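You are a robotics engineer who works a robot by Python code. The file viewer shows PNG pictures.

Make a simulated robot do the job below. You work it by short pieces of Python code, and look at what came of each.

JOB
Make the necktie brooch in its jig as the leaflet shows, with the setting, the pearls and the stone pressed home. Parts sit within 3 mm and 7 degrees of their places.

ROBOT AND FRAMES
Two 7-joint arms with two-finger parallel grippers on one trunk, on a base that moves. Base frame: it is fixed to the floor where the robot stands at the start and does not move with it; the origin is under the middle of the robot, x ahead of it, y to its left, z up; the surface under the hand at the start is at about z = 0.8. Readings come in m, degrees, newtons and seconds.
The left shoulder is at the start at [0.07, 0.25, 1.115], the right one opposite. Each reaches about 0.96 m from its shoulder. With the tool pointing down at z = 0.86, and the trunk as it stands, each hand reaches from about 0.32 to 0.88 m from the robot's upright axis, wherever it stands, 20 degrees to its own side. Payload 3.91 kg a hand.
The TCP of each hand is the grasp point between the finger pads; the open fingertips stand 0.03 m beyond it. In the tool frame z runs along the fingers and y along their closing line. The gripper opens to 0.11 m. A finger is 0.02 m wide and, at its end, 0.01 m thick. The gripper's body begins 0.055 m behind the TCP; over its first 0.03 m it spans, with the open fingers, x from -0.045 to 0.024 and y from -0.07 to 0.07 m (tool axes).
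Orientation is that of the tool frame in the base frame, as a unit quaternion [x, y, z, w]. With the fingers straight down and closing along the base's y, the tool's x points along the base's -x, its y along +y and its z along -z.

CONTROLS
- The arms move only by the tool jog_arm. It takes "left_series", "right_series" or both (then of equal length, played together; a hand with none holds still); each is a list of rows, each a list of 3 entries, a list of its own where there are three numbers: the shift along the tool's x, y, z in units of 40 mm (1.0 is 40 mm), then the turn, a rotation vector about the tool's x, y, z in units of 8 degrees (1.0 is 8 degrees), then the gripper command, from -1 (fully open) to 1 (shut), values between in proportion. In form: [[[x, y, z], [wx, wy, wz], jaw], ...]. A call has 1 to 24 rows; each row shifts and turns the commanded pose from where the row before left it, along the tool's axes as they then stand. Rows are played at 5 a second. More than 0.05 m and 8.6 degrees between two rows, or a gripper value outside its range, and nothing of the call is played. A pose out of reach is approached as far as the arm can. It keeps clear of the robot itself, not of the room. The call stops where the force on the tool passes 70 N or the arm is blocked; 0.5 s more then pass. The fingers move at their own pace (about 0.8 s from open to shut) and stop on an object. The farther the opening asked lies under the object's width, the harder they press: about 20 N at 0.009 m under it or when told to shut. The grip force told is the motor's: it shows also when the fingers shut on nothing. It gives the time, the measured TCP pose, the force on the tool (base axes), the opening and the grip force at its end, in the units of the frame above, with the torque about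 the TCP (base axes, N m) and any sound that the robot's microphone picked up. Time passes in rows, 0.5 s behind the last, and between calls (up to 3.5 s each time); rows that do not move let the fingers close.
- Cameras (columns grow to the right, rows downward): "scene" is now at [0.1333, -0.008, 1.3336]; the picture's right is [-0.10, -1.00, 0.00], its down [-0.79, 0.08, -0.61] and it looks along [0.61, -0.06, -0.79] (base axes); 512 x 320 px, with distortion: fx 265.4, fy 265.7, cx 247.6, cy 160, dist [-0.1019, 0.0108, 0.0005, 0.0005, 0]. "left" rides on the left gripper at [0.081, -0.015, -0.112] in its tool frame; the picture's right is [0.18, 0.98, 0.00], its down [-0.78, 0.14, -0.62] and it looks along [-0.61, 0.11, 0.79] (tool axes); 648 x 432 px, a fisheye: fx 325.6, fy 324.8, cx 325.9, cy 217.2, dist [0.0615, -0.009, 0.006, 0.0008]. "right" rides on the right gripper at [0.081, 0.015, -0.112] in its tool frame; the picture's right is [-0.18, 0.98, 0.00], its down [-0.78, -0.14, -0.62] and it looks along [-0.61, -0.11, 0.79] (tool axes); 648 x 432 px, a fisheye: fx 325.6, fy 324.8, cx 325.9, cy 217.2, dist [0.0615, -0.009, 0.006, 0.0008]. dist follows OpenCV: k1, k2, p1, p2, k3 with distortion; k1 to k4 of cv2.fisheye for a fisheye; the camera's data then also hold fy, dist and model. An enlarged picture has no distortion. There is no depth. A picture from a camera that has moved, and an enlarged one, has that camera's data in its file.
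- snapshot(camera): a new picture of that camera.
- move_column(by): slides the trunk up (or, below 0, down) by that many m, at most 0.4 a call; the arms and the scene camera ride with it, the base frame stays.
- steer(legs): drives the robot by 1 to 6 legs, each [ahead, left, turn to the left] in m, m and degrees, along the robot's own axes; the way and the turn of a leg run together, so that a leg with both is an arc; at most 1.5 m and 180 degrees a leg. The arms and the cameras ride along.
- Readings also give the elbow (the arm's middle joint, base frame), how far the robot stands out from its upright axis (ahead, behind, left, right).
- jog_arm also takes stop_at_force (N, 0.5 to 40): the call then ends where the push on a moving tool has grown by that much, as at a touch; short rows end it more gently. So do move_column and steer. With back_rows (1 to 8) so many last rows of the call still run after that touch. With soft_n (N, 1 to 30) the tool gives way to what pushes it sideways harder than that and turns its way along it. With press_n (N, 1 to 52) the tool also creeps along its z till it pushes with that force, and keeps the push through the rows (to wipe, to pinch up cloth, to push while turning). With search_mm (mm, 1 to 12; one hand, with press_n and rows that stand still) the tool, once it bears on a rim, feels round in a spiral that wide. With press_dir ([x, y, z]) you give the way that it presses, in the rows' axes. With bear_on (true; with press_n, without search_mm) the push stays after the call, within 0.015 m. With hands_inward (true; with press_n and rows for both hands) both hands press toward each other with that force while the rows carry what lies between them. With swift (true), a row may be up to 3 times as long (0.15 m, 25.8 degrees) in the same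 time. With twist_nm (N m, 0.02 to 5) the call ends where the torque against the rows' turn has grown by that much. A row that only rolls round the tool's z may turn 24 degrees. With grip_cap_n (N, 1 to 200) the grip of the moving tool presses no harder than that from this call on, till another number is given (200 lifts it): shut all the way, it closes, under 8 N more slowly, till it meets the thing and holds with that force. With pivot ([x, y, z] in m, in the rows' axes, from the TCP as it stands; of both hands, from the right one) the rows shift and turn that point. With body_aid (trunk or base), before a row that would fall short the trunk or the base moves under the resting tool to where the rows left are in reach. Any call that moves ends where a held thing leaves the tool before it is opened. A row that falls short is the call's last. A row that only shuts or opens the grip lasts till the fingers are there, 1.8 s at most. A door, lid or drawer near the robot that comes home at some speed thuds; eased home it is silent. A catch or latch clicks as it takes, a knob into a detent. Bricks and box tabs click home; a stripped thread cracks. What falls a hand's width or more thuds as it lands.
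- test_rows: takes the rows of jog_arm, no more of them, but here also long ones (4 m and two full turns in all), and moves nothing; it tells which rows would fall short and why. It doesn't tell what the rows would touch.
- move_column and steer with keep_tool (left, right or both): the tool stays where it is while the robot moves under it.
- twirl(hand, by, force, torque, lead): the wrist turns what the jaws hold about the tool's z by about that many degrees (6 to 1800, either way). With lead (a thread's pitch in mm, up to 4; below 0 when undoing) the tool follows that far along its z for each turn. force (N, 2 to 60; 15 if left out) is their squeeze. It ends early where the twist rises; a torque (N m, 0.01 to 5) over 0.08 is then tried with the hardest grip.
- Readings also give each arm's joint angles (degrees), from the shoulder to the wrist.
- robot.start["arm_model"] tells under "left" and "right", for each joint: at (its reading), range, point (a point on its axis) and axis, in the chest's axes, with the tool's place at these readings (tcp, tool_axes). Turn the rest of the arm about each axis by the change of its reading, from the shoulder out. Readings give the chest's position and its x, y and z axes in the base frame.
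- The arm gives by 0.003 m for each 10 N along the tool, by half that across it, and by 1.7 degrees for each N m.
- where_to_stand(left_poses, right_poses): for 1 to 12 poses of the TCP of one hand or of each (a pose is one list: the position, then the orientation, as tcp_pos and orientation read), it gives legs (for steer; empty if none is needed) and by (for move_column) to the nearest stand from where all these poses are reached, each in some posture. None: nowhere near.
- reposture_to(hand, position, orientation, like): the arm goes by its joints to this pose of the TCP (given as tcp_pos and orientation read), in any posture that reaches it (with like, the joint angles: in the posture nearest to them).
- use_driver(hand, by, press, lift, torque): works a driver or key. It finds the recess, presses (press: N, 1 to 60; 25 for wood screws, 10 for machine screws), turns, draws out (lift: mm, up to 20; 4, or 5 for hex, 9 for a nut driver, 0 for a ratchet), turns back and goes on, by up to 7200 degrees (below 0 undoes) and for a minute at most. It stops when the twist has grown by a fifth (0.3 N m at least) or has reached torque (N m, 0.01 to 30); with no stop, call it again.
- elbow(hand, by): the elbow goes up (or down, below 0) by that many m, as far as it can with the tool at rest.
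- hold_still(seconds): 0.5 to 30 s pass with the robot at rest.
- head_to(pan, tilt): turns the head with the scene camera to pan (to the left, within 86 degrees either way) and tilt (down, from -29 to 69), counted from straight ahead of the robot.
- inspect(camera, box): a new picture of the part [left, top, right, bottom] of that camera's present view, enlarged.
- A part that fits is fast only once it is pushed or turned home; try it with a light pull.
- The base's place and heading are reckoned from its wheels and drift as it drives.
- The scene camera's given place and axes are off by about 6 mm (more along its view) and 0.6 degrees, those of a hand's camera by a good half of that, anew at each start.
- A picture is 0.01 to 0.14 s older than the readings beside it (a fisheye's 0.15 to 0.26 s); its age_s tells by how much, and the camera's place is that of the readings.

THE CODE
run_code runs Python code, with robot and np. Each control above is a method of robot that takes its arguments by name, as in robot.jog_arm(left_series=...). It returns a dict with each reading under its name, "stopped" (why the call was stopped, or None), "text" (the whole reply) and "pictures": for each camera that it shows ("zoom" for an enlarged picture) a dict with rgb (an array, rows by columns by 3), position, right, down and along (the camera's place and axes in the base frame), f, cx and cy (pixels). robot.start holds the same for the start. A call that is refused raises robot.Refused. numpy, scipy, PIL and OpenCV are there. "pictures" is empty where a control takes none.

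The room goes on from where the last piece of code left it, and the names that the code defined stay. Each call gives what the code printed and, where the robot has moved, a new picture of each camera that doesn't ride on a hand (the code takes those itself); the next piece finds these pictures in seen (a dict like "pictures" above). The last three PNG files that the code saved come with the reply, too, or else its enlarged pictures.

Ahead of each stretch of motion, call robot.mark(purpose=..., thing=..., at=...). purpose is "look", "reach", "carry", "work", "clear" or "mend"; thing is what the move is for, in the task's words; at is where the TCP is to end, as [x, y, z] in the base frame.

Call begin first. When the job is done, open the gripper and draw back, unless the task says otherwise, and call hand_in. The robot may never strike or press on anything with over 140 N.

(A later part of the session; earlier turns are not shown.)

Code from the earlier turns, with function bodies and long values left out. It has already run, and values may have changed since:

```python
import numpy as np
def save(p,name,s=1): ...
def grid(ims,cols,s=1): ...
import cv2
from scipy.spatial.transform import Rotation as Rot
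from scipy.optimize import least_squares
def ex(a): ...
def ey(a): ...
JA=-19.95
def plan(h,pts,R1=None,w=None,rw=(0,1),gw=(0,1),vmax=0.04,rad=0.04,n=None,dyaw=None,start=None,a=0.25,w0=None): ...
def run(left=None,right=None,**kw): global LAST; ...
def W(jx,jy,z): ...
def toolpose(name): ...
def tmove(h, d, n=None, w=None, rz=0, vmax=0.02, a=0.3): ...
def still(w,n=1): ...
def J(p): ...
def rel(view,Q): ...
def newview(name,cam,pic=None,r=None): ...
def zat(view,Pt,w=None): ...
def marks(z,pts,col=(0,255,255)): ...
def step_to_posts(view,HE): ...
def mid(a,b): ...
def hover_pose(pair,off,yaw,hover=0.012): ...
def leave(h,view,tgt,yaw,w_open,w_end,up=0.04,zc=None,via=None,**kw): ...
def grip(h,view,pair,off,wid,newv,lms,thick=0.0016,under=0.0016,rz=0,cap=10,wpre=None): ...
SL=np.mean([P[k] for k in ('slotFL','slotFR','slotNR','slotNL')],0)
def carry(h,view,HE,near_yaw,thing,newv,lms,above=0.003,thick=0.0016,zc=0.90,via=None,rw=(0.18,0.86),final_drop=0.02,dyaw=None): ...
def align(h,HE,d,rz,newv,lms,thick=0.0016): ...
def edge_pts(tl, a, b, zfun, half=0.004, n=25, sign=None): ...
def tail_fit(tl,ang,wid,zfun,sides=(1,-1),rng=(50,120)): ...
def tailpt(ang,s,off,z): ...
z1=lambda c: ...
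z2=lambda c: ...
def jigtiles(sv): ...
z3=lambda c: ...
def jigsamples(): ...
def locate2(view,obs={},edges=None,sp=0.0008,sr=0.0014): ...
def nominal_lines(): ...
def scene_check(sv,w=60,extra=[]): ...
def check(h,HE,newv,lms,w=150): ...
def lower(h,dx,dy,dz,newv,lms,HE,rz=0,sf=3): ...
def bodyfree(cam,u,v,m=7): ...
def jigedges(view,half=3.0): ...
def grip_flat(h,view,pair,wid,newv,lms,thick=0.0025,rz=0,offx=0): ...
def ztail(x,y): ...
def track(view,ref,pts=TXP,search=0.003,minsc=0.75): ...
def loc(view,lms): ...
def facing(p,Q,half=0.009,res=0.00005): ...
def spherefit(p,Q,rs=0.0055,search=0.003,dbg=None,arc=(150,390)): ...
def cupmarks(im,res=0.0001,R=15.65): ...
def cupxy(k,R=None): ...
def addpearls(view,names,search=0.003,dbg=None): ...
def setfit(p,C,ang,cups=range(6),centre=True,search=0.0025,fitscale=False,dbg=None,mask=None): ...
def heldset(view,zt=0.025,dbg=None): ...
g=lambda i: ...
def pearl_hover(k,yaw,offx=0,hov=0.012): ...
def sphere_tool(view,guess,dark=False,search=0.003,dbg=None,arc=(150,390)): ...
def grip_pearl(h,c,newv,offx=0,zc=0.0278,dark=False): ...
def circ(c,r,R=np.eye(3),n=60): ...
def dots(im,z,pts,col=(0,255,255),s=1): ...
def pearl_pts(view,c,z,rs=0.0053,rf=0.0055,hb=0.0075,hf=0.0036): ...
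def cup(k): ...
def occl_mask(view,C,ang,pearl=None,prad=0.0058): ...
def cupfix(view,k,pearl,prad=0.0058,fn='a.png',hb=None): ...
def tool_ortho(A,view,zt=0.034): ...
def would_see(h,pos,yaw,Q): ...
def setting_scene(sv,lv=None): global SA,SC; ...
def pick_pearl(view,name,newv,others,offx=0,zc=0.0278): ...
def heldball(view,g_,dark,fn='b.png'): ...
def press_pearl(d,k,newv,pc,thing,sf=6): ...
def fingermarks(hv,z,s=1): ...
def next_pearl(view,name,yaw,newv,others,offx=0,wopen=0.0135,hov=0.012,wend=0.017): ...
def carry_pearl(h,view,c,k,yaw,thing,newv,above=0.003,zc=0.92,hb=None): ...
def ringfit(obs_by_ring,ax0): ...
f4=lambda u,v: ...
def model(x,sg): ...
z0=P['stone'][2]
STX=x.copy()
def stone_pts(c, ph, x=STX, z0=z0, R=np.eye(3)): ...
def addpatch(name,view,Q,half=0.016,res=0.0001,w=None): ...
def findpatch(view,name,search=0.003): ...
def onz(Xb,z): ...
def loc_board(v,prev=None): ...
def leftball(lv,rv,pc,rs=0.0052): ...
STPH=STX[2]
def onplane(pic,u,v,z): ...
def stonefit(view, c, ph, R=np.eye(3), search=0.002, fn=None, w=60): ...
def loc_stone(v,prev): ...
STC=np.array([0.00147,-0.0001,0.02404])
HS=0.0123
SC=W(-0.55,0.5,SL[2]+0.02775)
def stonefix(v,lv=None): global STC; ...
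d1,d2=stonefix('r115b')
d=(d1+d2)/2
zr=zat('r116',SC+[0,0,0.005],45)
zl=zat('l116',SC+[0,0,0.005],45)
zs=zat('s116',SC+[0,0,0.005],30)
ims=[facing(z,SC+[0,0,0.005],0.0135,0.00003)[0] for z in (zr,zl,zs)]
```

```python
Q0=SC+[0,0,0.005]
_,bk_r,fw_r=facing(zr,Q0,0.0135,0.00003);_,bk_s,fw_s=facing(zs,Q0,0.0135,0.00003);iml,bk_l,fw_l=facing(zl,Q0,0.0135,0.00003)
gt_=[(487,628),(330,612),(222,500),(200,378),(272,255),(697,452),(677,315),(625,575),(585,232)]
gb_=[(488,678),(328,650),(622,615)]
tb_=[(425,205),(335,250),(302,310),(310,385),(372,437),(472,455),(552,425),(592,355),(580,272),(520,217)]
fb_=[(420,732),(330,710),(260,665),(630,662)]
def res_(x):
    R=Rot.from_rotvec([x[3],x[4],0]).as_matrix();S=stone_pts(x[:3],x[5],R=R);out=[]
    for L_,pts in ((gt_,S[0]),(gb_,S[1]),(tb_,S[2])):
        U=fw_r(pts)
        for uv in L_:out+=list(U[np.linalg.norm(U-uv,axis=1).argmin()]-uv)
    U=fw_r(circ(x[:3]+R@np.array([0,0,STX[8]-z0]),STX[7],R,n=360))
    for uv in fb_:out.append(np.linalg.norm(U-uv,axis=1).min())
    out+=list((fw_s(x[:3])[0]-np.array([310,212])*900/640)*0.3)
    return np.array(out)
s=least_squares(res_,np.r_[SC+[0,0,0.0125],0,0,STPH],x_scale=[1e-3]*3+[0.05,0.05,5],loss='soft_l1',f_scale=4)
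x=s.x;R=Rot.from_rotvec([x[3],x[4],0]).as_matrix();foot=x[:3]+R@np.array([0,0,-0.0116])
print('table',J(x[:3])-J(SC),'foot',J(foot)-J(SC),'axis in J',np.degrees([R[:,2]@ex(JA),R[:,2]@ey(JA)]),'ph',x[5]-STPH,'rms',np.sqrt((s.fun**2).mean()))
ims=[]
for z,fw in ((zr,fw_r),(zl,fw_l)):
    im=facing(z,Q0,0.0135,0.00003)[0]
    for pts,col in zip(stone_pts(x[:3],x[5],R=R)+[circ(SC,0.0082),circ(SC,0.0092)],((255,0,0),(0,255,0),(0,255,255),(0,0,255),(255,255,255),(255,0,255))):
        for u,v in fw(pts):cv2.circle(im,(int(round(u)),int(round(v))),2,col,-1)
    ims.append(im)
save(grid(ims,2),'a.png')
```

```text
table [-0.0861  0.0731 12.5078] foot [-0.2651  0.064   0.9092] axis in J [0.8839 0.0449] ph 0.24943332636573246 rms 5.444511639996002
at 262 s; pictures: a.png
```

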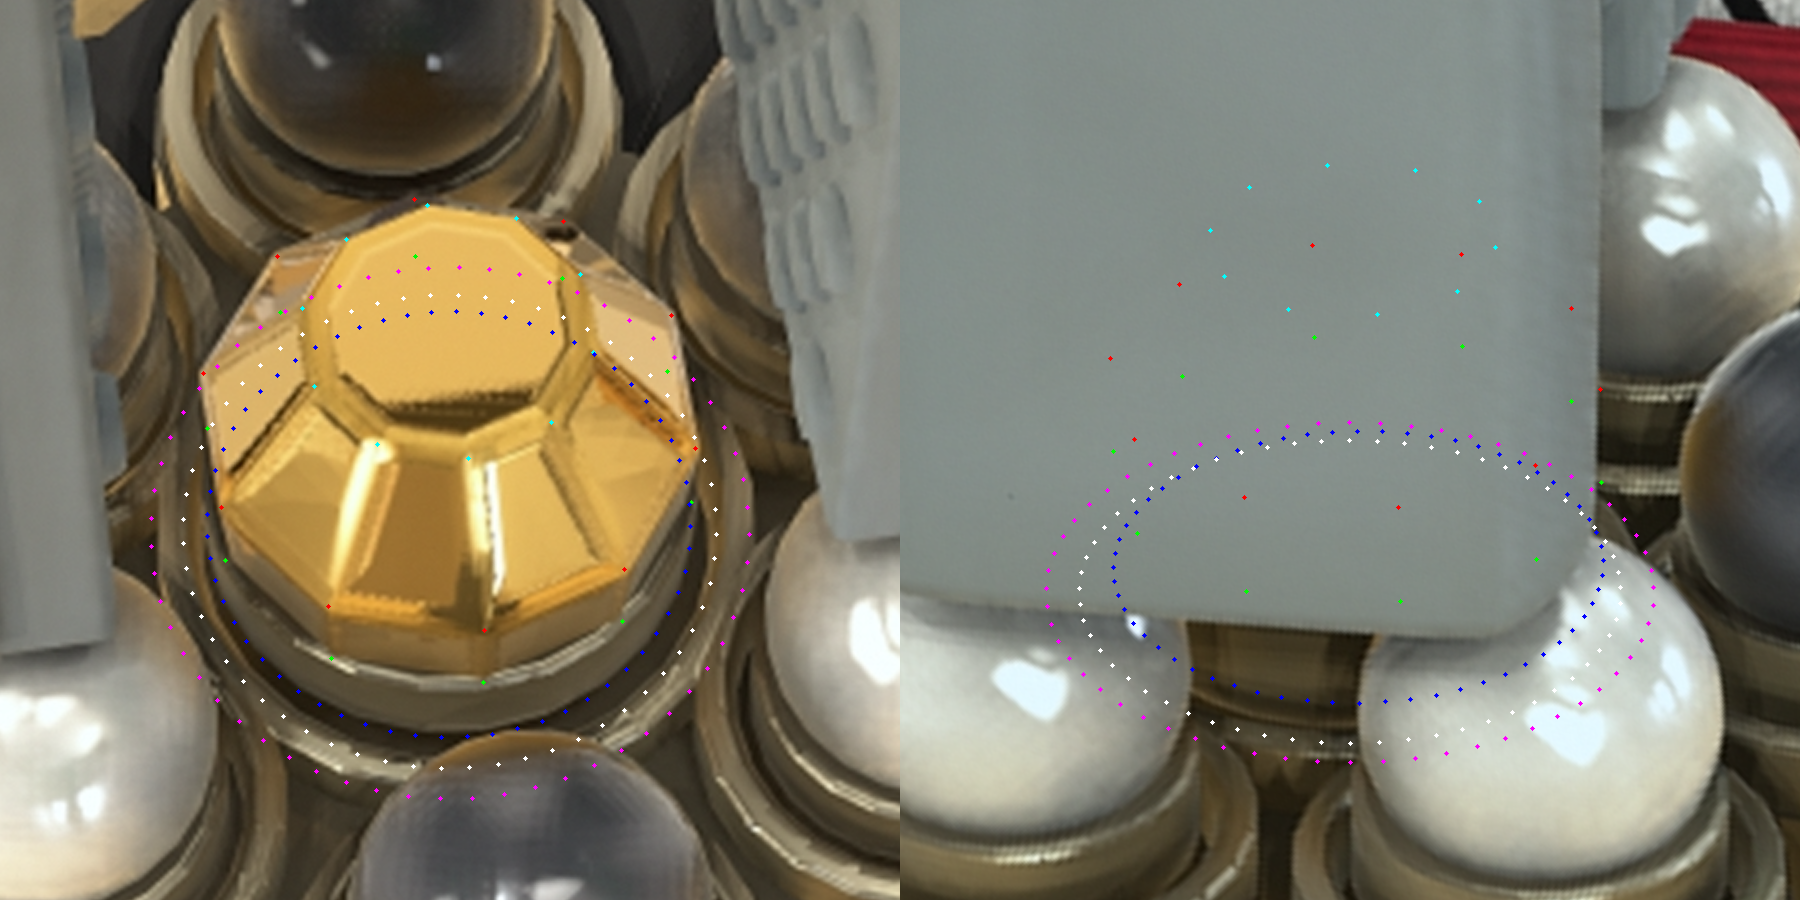

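```python
robot.mark(purpose='work',thing='stone',at=(SC+[0,0,0.0105+0.030]).tolist())
run(right=tmove('right',[0.0008,0,-0.005],n=1)+still(0.019,1)+still(0.0,1))
newview('r117','right');locate2('r117');m=rel('r117',SC+[0,0,0.0125]);print(m*1000)
if m[2]>0.031:
    r=run(right=tmove('right',[0,0,m[2]-0.0301-0.001],n=1)+tmove('right',[0,0,0.008],n=7,a=0.03),stop_at_force=7)
    newview('r118','right');locate2('r118');print('tips over rim',(rel('r118',SC)[2]-0.0301)*1000)
    save(zat('r118',SC+[0,0,0.005],80)['rgb'],'a.png')
```

```text
right t 263.7 pos [ 0.6069 -0.0652  0.9053] yaw -19.81 tilt [0.28 0.3 ] F [-0.3, 1.0, 0.7] w 0.0003 g 0.1 stop None q [74.1, 24.0, -83.7, 90.4, -105.0, 89.3, -94.6]
   > right joints allow a turn about the tool's z of: [280.0, -70.0]
locate2 r117 [0.26 0.38 0.46] [0.02 0.02 0.09]  (1, 0) n18 med-0.00 mad0.01 (0, 1) n14 med-0.00 mad0.01 (0, -1) n20 med0.00 mad0.03 {}
[ 1.0214  0.3289 34.3226]
right t 265.7 pos [ 0.6073 -0.0643  0.8991] yaw -19.81 tilt [0.38 0.17] F [0.4, -0.6, 0.7] w 0.0003 g 0.1 stop stopped in row 7 (right hand): the force on the tool changed by as much as was asked; the commanded pose now lies on the row's line, as far along as the tool got q [73.7, 23.9, -84.0, 90.0, -105.4, 88.8, -94.8]
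   > right joints allow a turn about the tool's z of: [280.0, -70.0]
   > heard: snap
   > stopped in row 7 (right hand): the force on the tool changed by as much as was asked; the commanded pose now lies on the row's line, as far along as the tool got
locate2 r118 [0.49 0.02 0.38] [0.03 0.05 0.14]  (1, 0) n18 med-0.00 mad0.01 (0, 1) n14 med-0.00 mad0.02 (0, -1) n20 med-0.01 mad0.05 {}
tips over rim 10.643377003730084
at 266 s; pictures: scene, a.png
```

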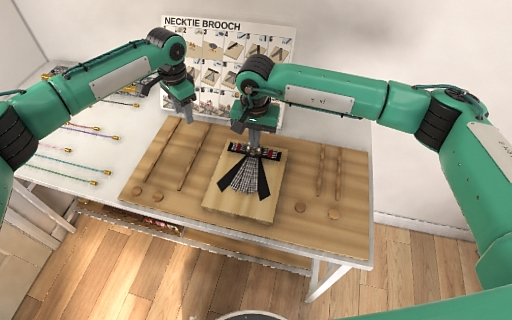

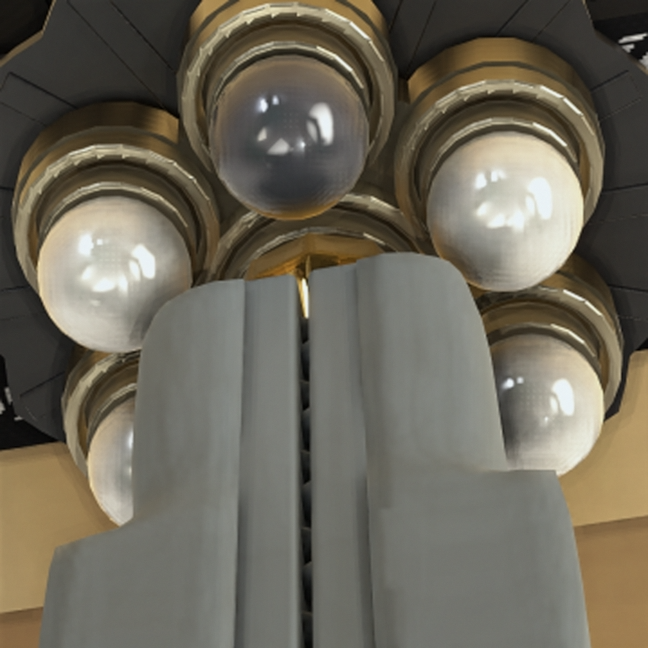

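```python
p,R=toolpose('r118');tr=W(-30,-170,0.985)
robot.mark(purpose='clear',thing='necktie brooch',at=tr.tolist())
rows=plan('right',[p+[0,0,0.05],tr],JA,w=0.08,start=(p,R),gw=(0.25,0.9),vmax=0.034,rad=0.04,a=0.3)+still(0.08,2)
print(len(rows),robot.test_rows(right_series=rows)['text'])
run(right=rows,grip_cap_n=200)
ims=setting_scene('s119','l119')
newview('r119','right');locate2('r119')
z,crop,top=scene_check('s120')
save(grid(ims,3),'a.png');save(top,'b.png')
zr=zat('r119',W(-55,0,SL[2]+0.01),260);save(zr['rgb'],'c.png')
```

```text
12 every row is in reach
right t 268.3 pos [ 0.5199 -0.2129  0.9847] yaw -20.15 tilt [-0.23  0.04] F [0.1, 0.0, 0.8] w 0.08 g 0.0 stop None q [77.1, 49.0, -78.4, 115.1, -97.0, 95.2, -95.0]
   > right joints allow a turn about the tool's z of: [270.0, -70.0]
locate2 s119 [-4.84  4.25 -2.61] [-0.32 -0.37 -0.04]  (1, 0) n22 med-0.04 mad0.05 (-1, 0) n22 med-0.03 mad0.03 (0, 1) n32 med-0.00 mad0.05 (0, -1) n33 med0.04 mad0.10 {}
scene: setting [-1.5   0.86 27.75] yaw -20.30
locate2 l119 [ 0.03  0.14 -0.64] [ 0.02 -0.01  0.06]  (1, 0) n21 med-0.00 mad0.03 (0, 1) n23 med-0.00 mad0.01 (0, -1) n8 med0.00 mad0.02 {}
left: [-0.12  0.53 27.75] yaw -20.38 tri [-0.57  0.81 27.49] [0.5771 0.5771]
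ball 0 [0.02 0.1  5.66] [0.25 0.25]
ball 1 [ 0.06 -0.15  5.41] [0.47 0.47]
ball 2 [ 0.22 -0.01  5.46] [0.47 0.47]
ball 3 [0.27 0.13 5.47] [0.59 0.59]
ball 4 [0.13 0.25 5.32] [0.48 0.48]
ball 5 [-0.07  0.26  5.49] [0.46 0.46]
locate2 r119 [ 0.55 -0.24  0.35] [-0.03 -0.02  0.11]  (1, 0) n23 med0.00 mad0.01 (0, 1) n17 med0.01 mad0.03 (0, -1) n17 med-0.02 mad0.07 {}
locate2 s120 [-4.81  4.3  -2.6 ] [-0.33 -0.37 -0.04]  (1, 0) n22 med-0.03 mad0.05 (-1, 0) n22 med-0.04 mad0.03 (0, 1) n32 med-0.00 mad0.05 (0, -1) n33 med0.04 mad0.10 {}
at 268 s; pictures: scene, a.png, b.png, c.png
```

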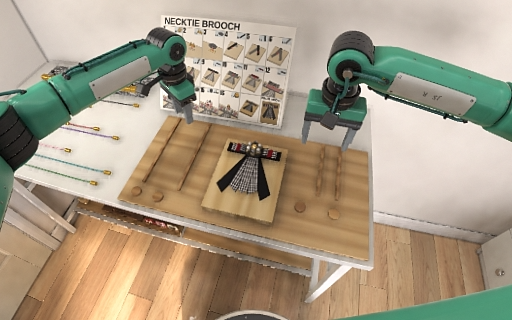

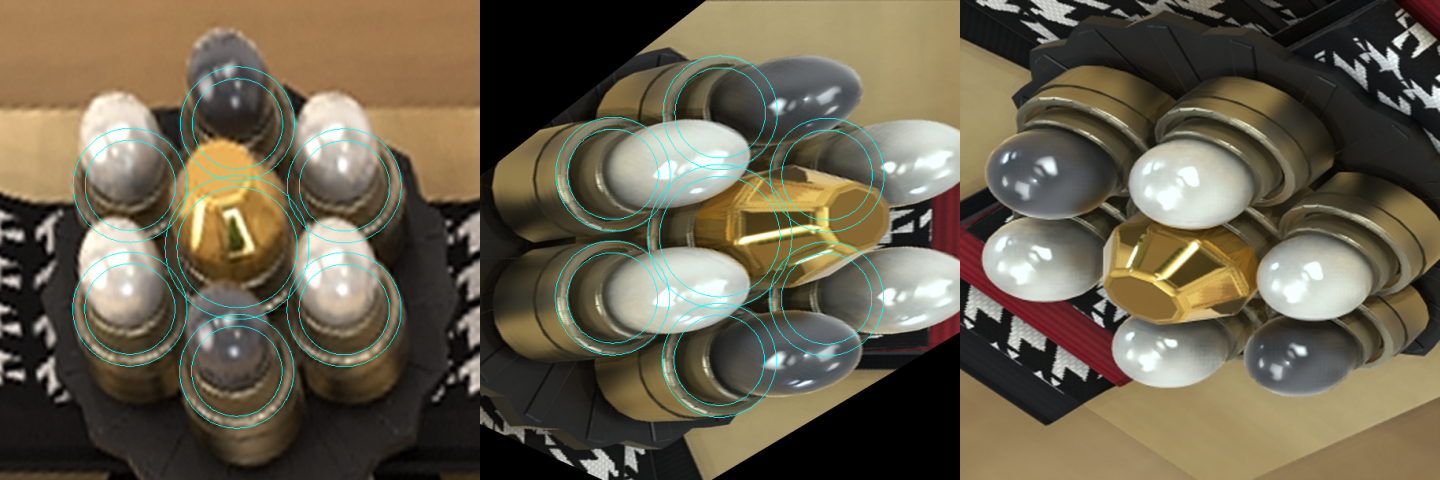

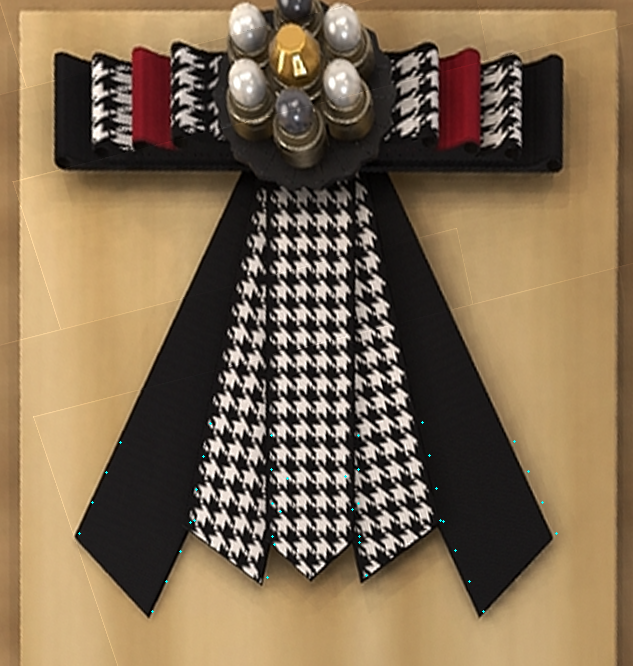

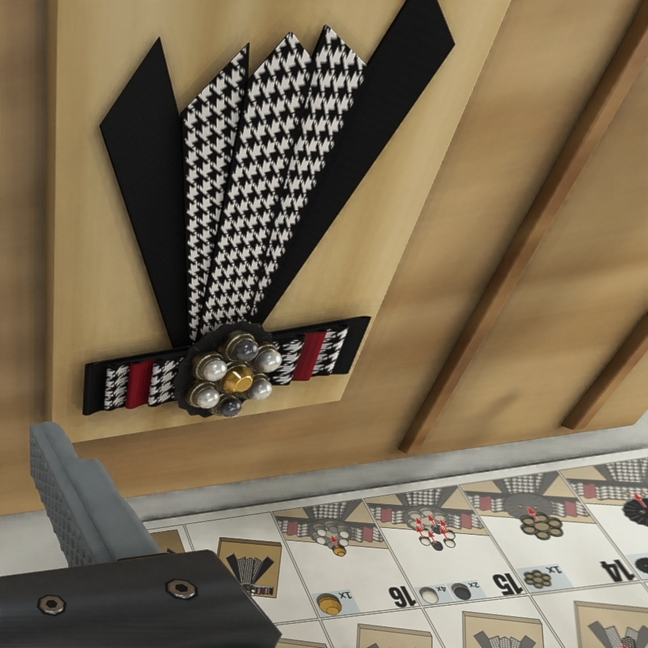

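```python
c=SC+[0,0,0.0107]
ims=[]
for v in ('r119','l119'):
    z=zat(v,c-[0,0,0.004],40);im,bk,fw=facing(z,c-[0,0,0.004],0.014,0.00005)
    for pts,col in zip(stone_pts(W(-0.45,0.6,c[2]),STPH)[:3],((255,0,0),(0,255,0),(0,255,255))):
        for u,v_ in fw(pts):cv2.circle(im,(int(round(u)),int(round(v_))),2,col,-1)
    ims.append(im)
save(grid(ims,2),'a.png')
r=robot.inspect(camera='scene',box=[225,92,290,130]);save(r['pictures']['zoom']['rgb'],'b.png')
r=robot.inspect(camera='scene',box=[100,95,390,275]);save(r['pictures']['zoom']['rgb'],'c.png')
```

```text
at 268 s; pictures: a.png, b.png, c.png
```

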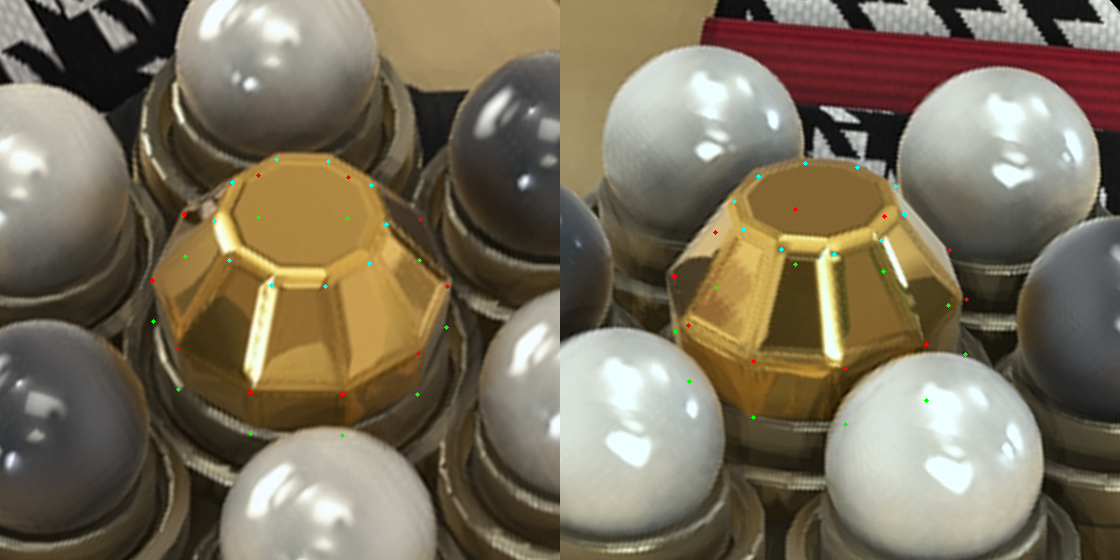

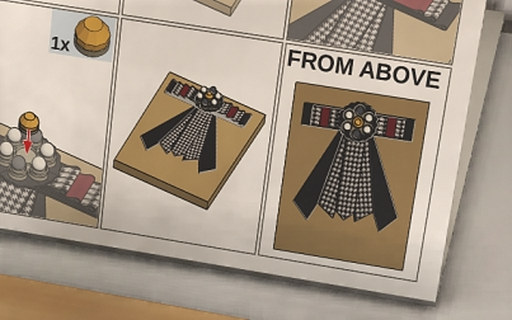

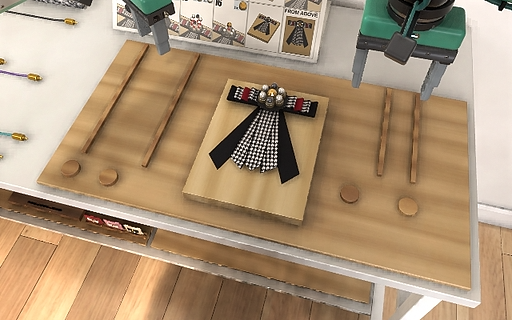

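Request:
hand_in()

```text
Handed in.
```

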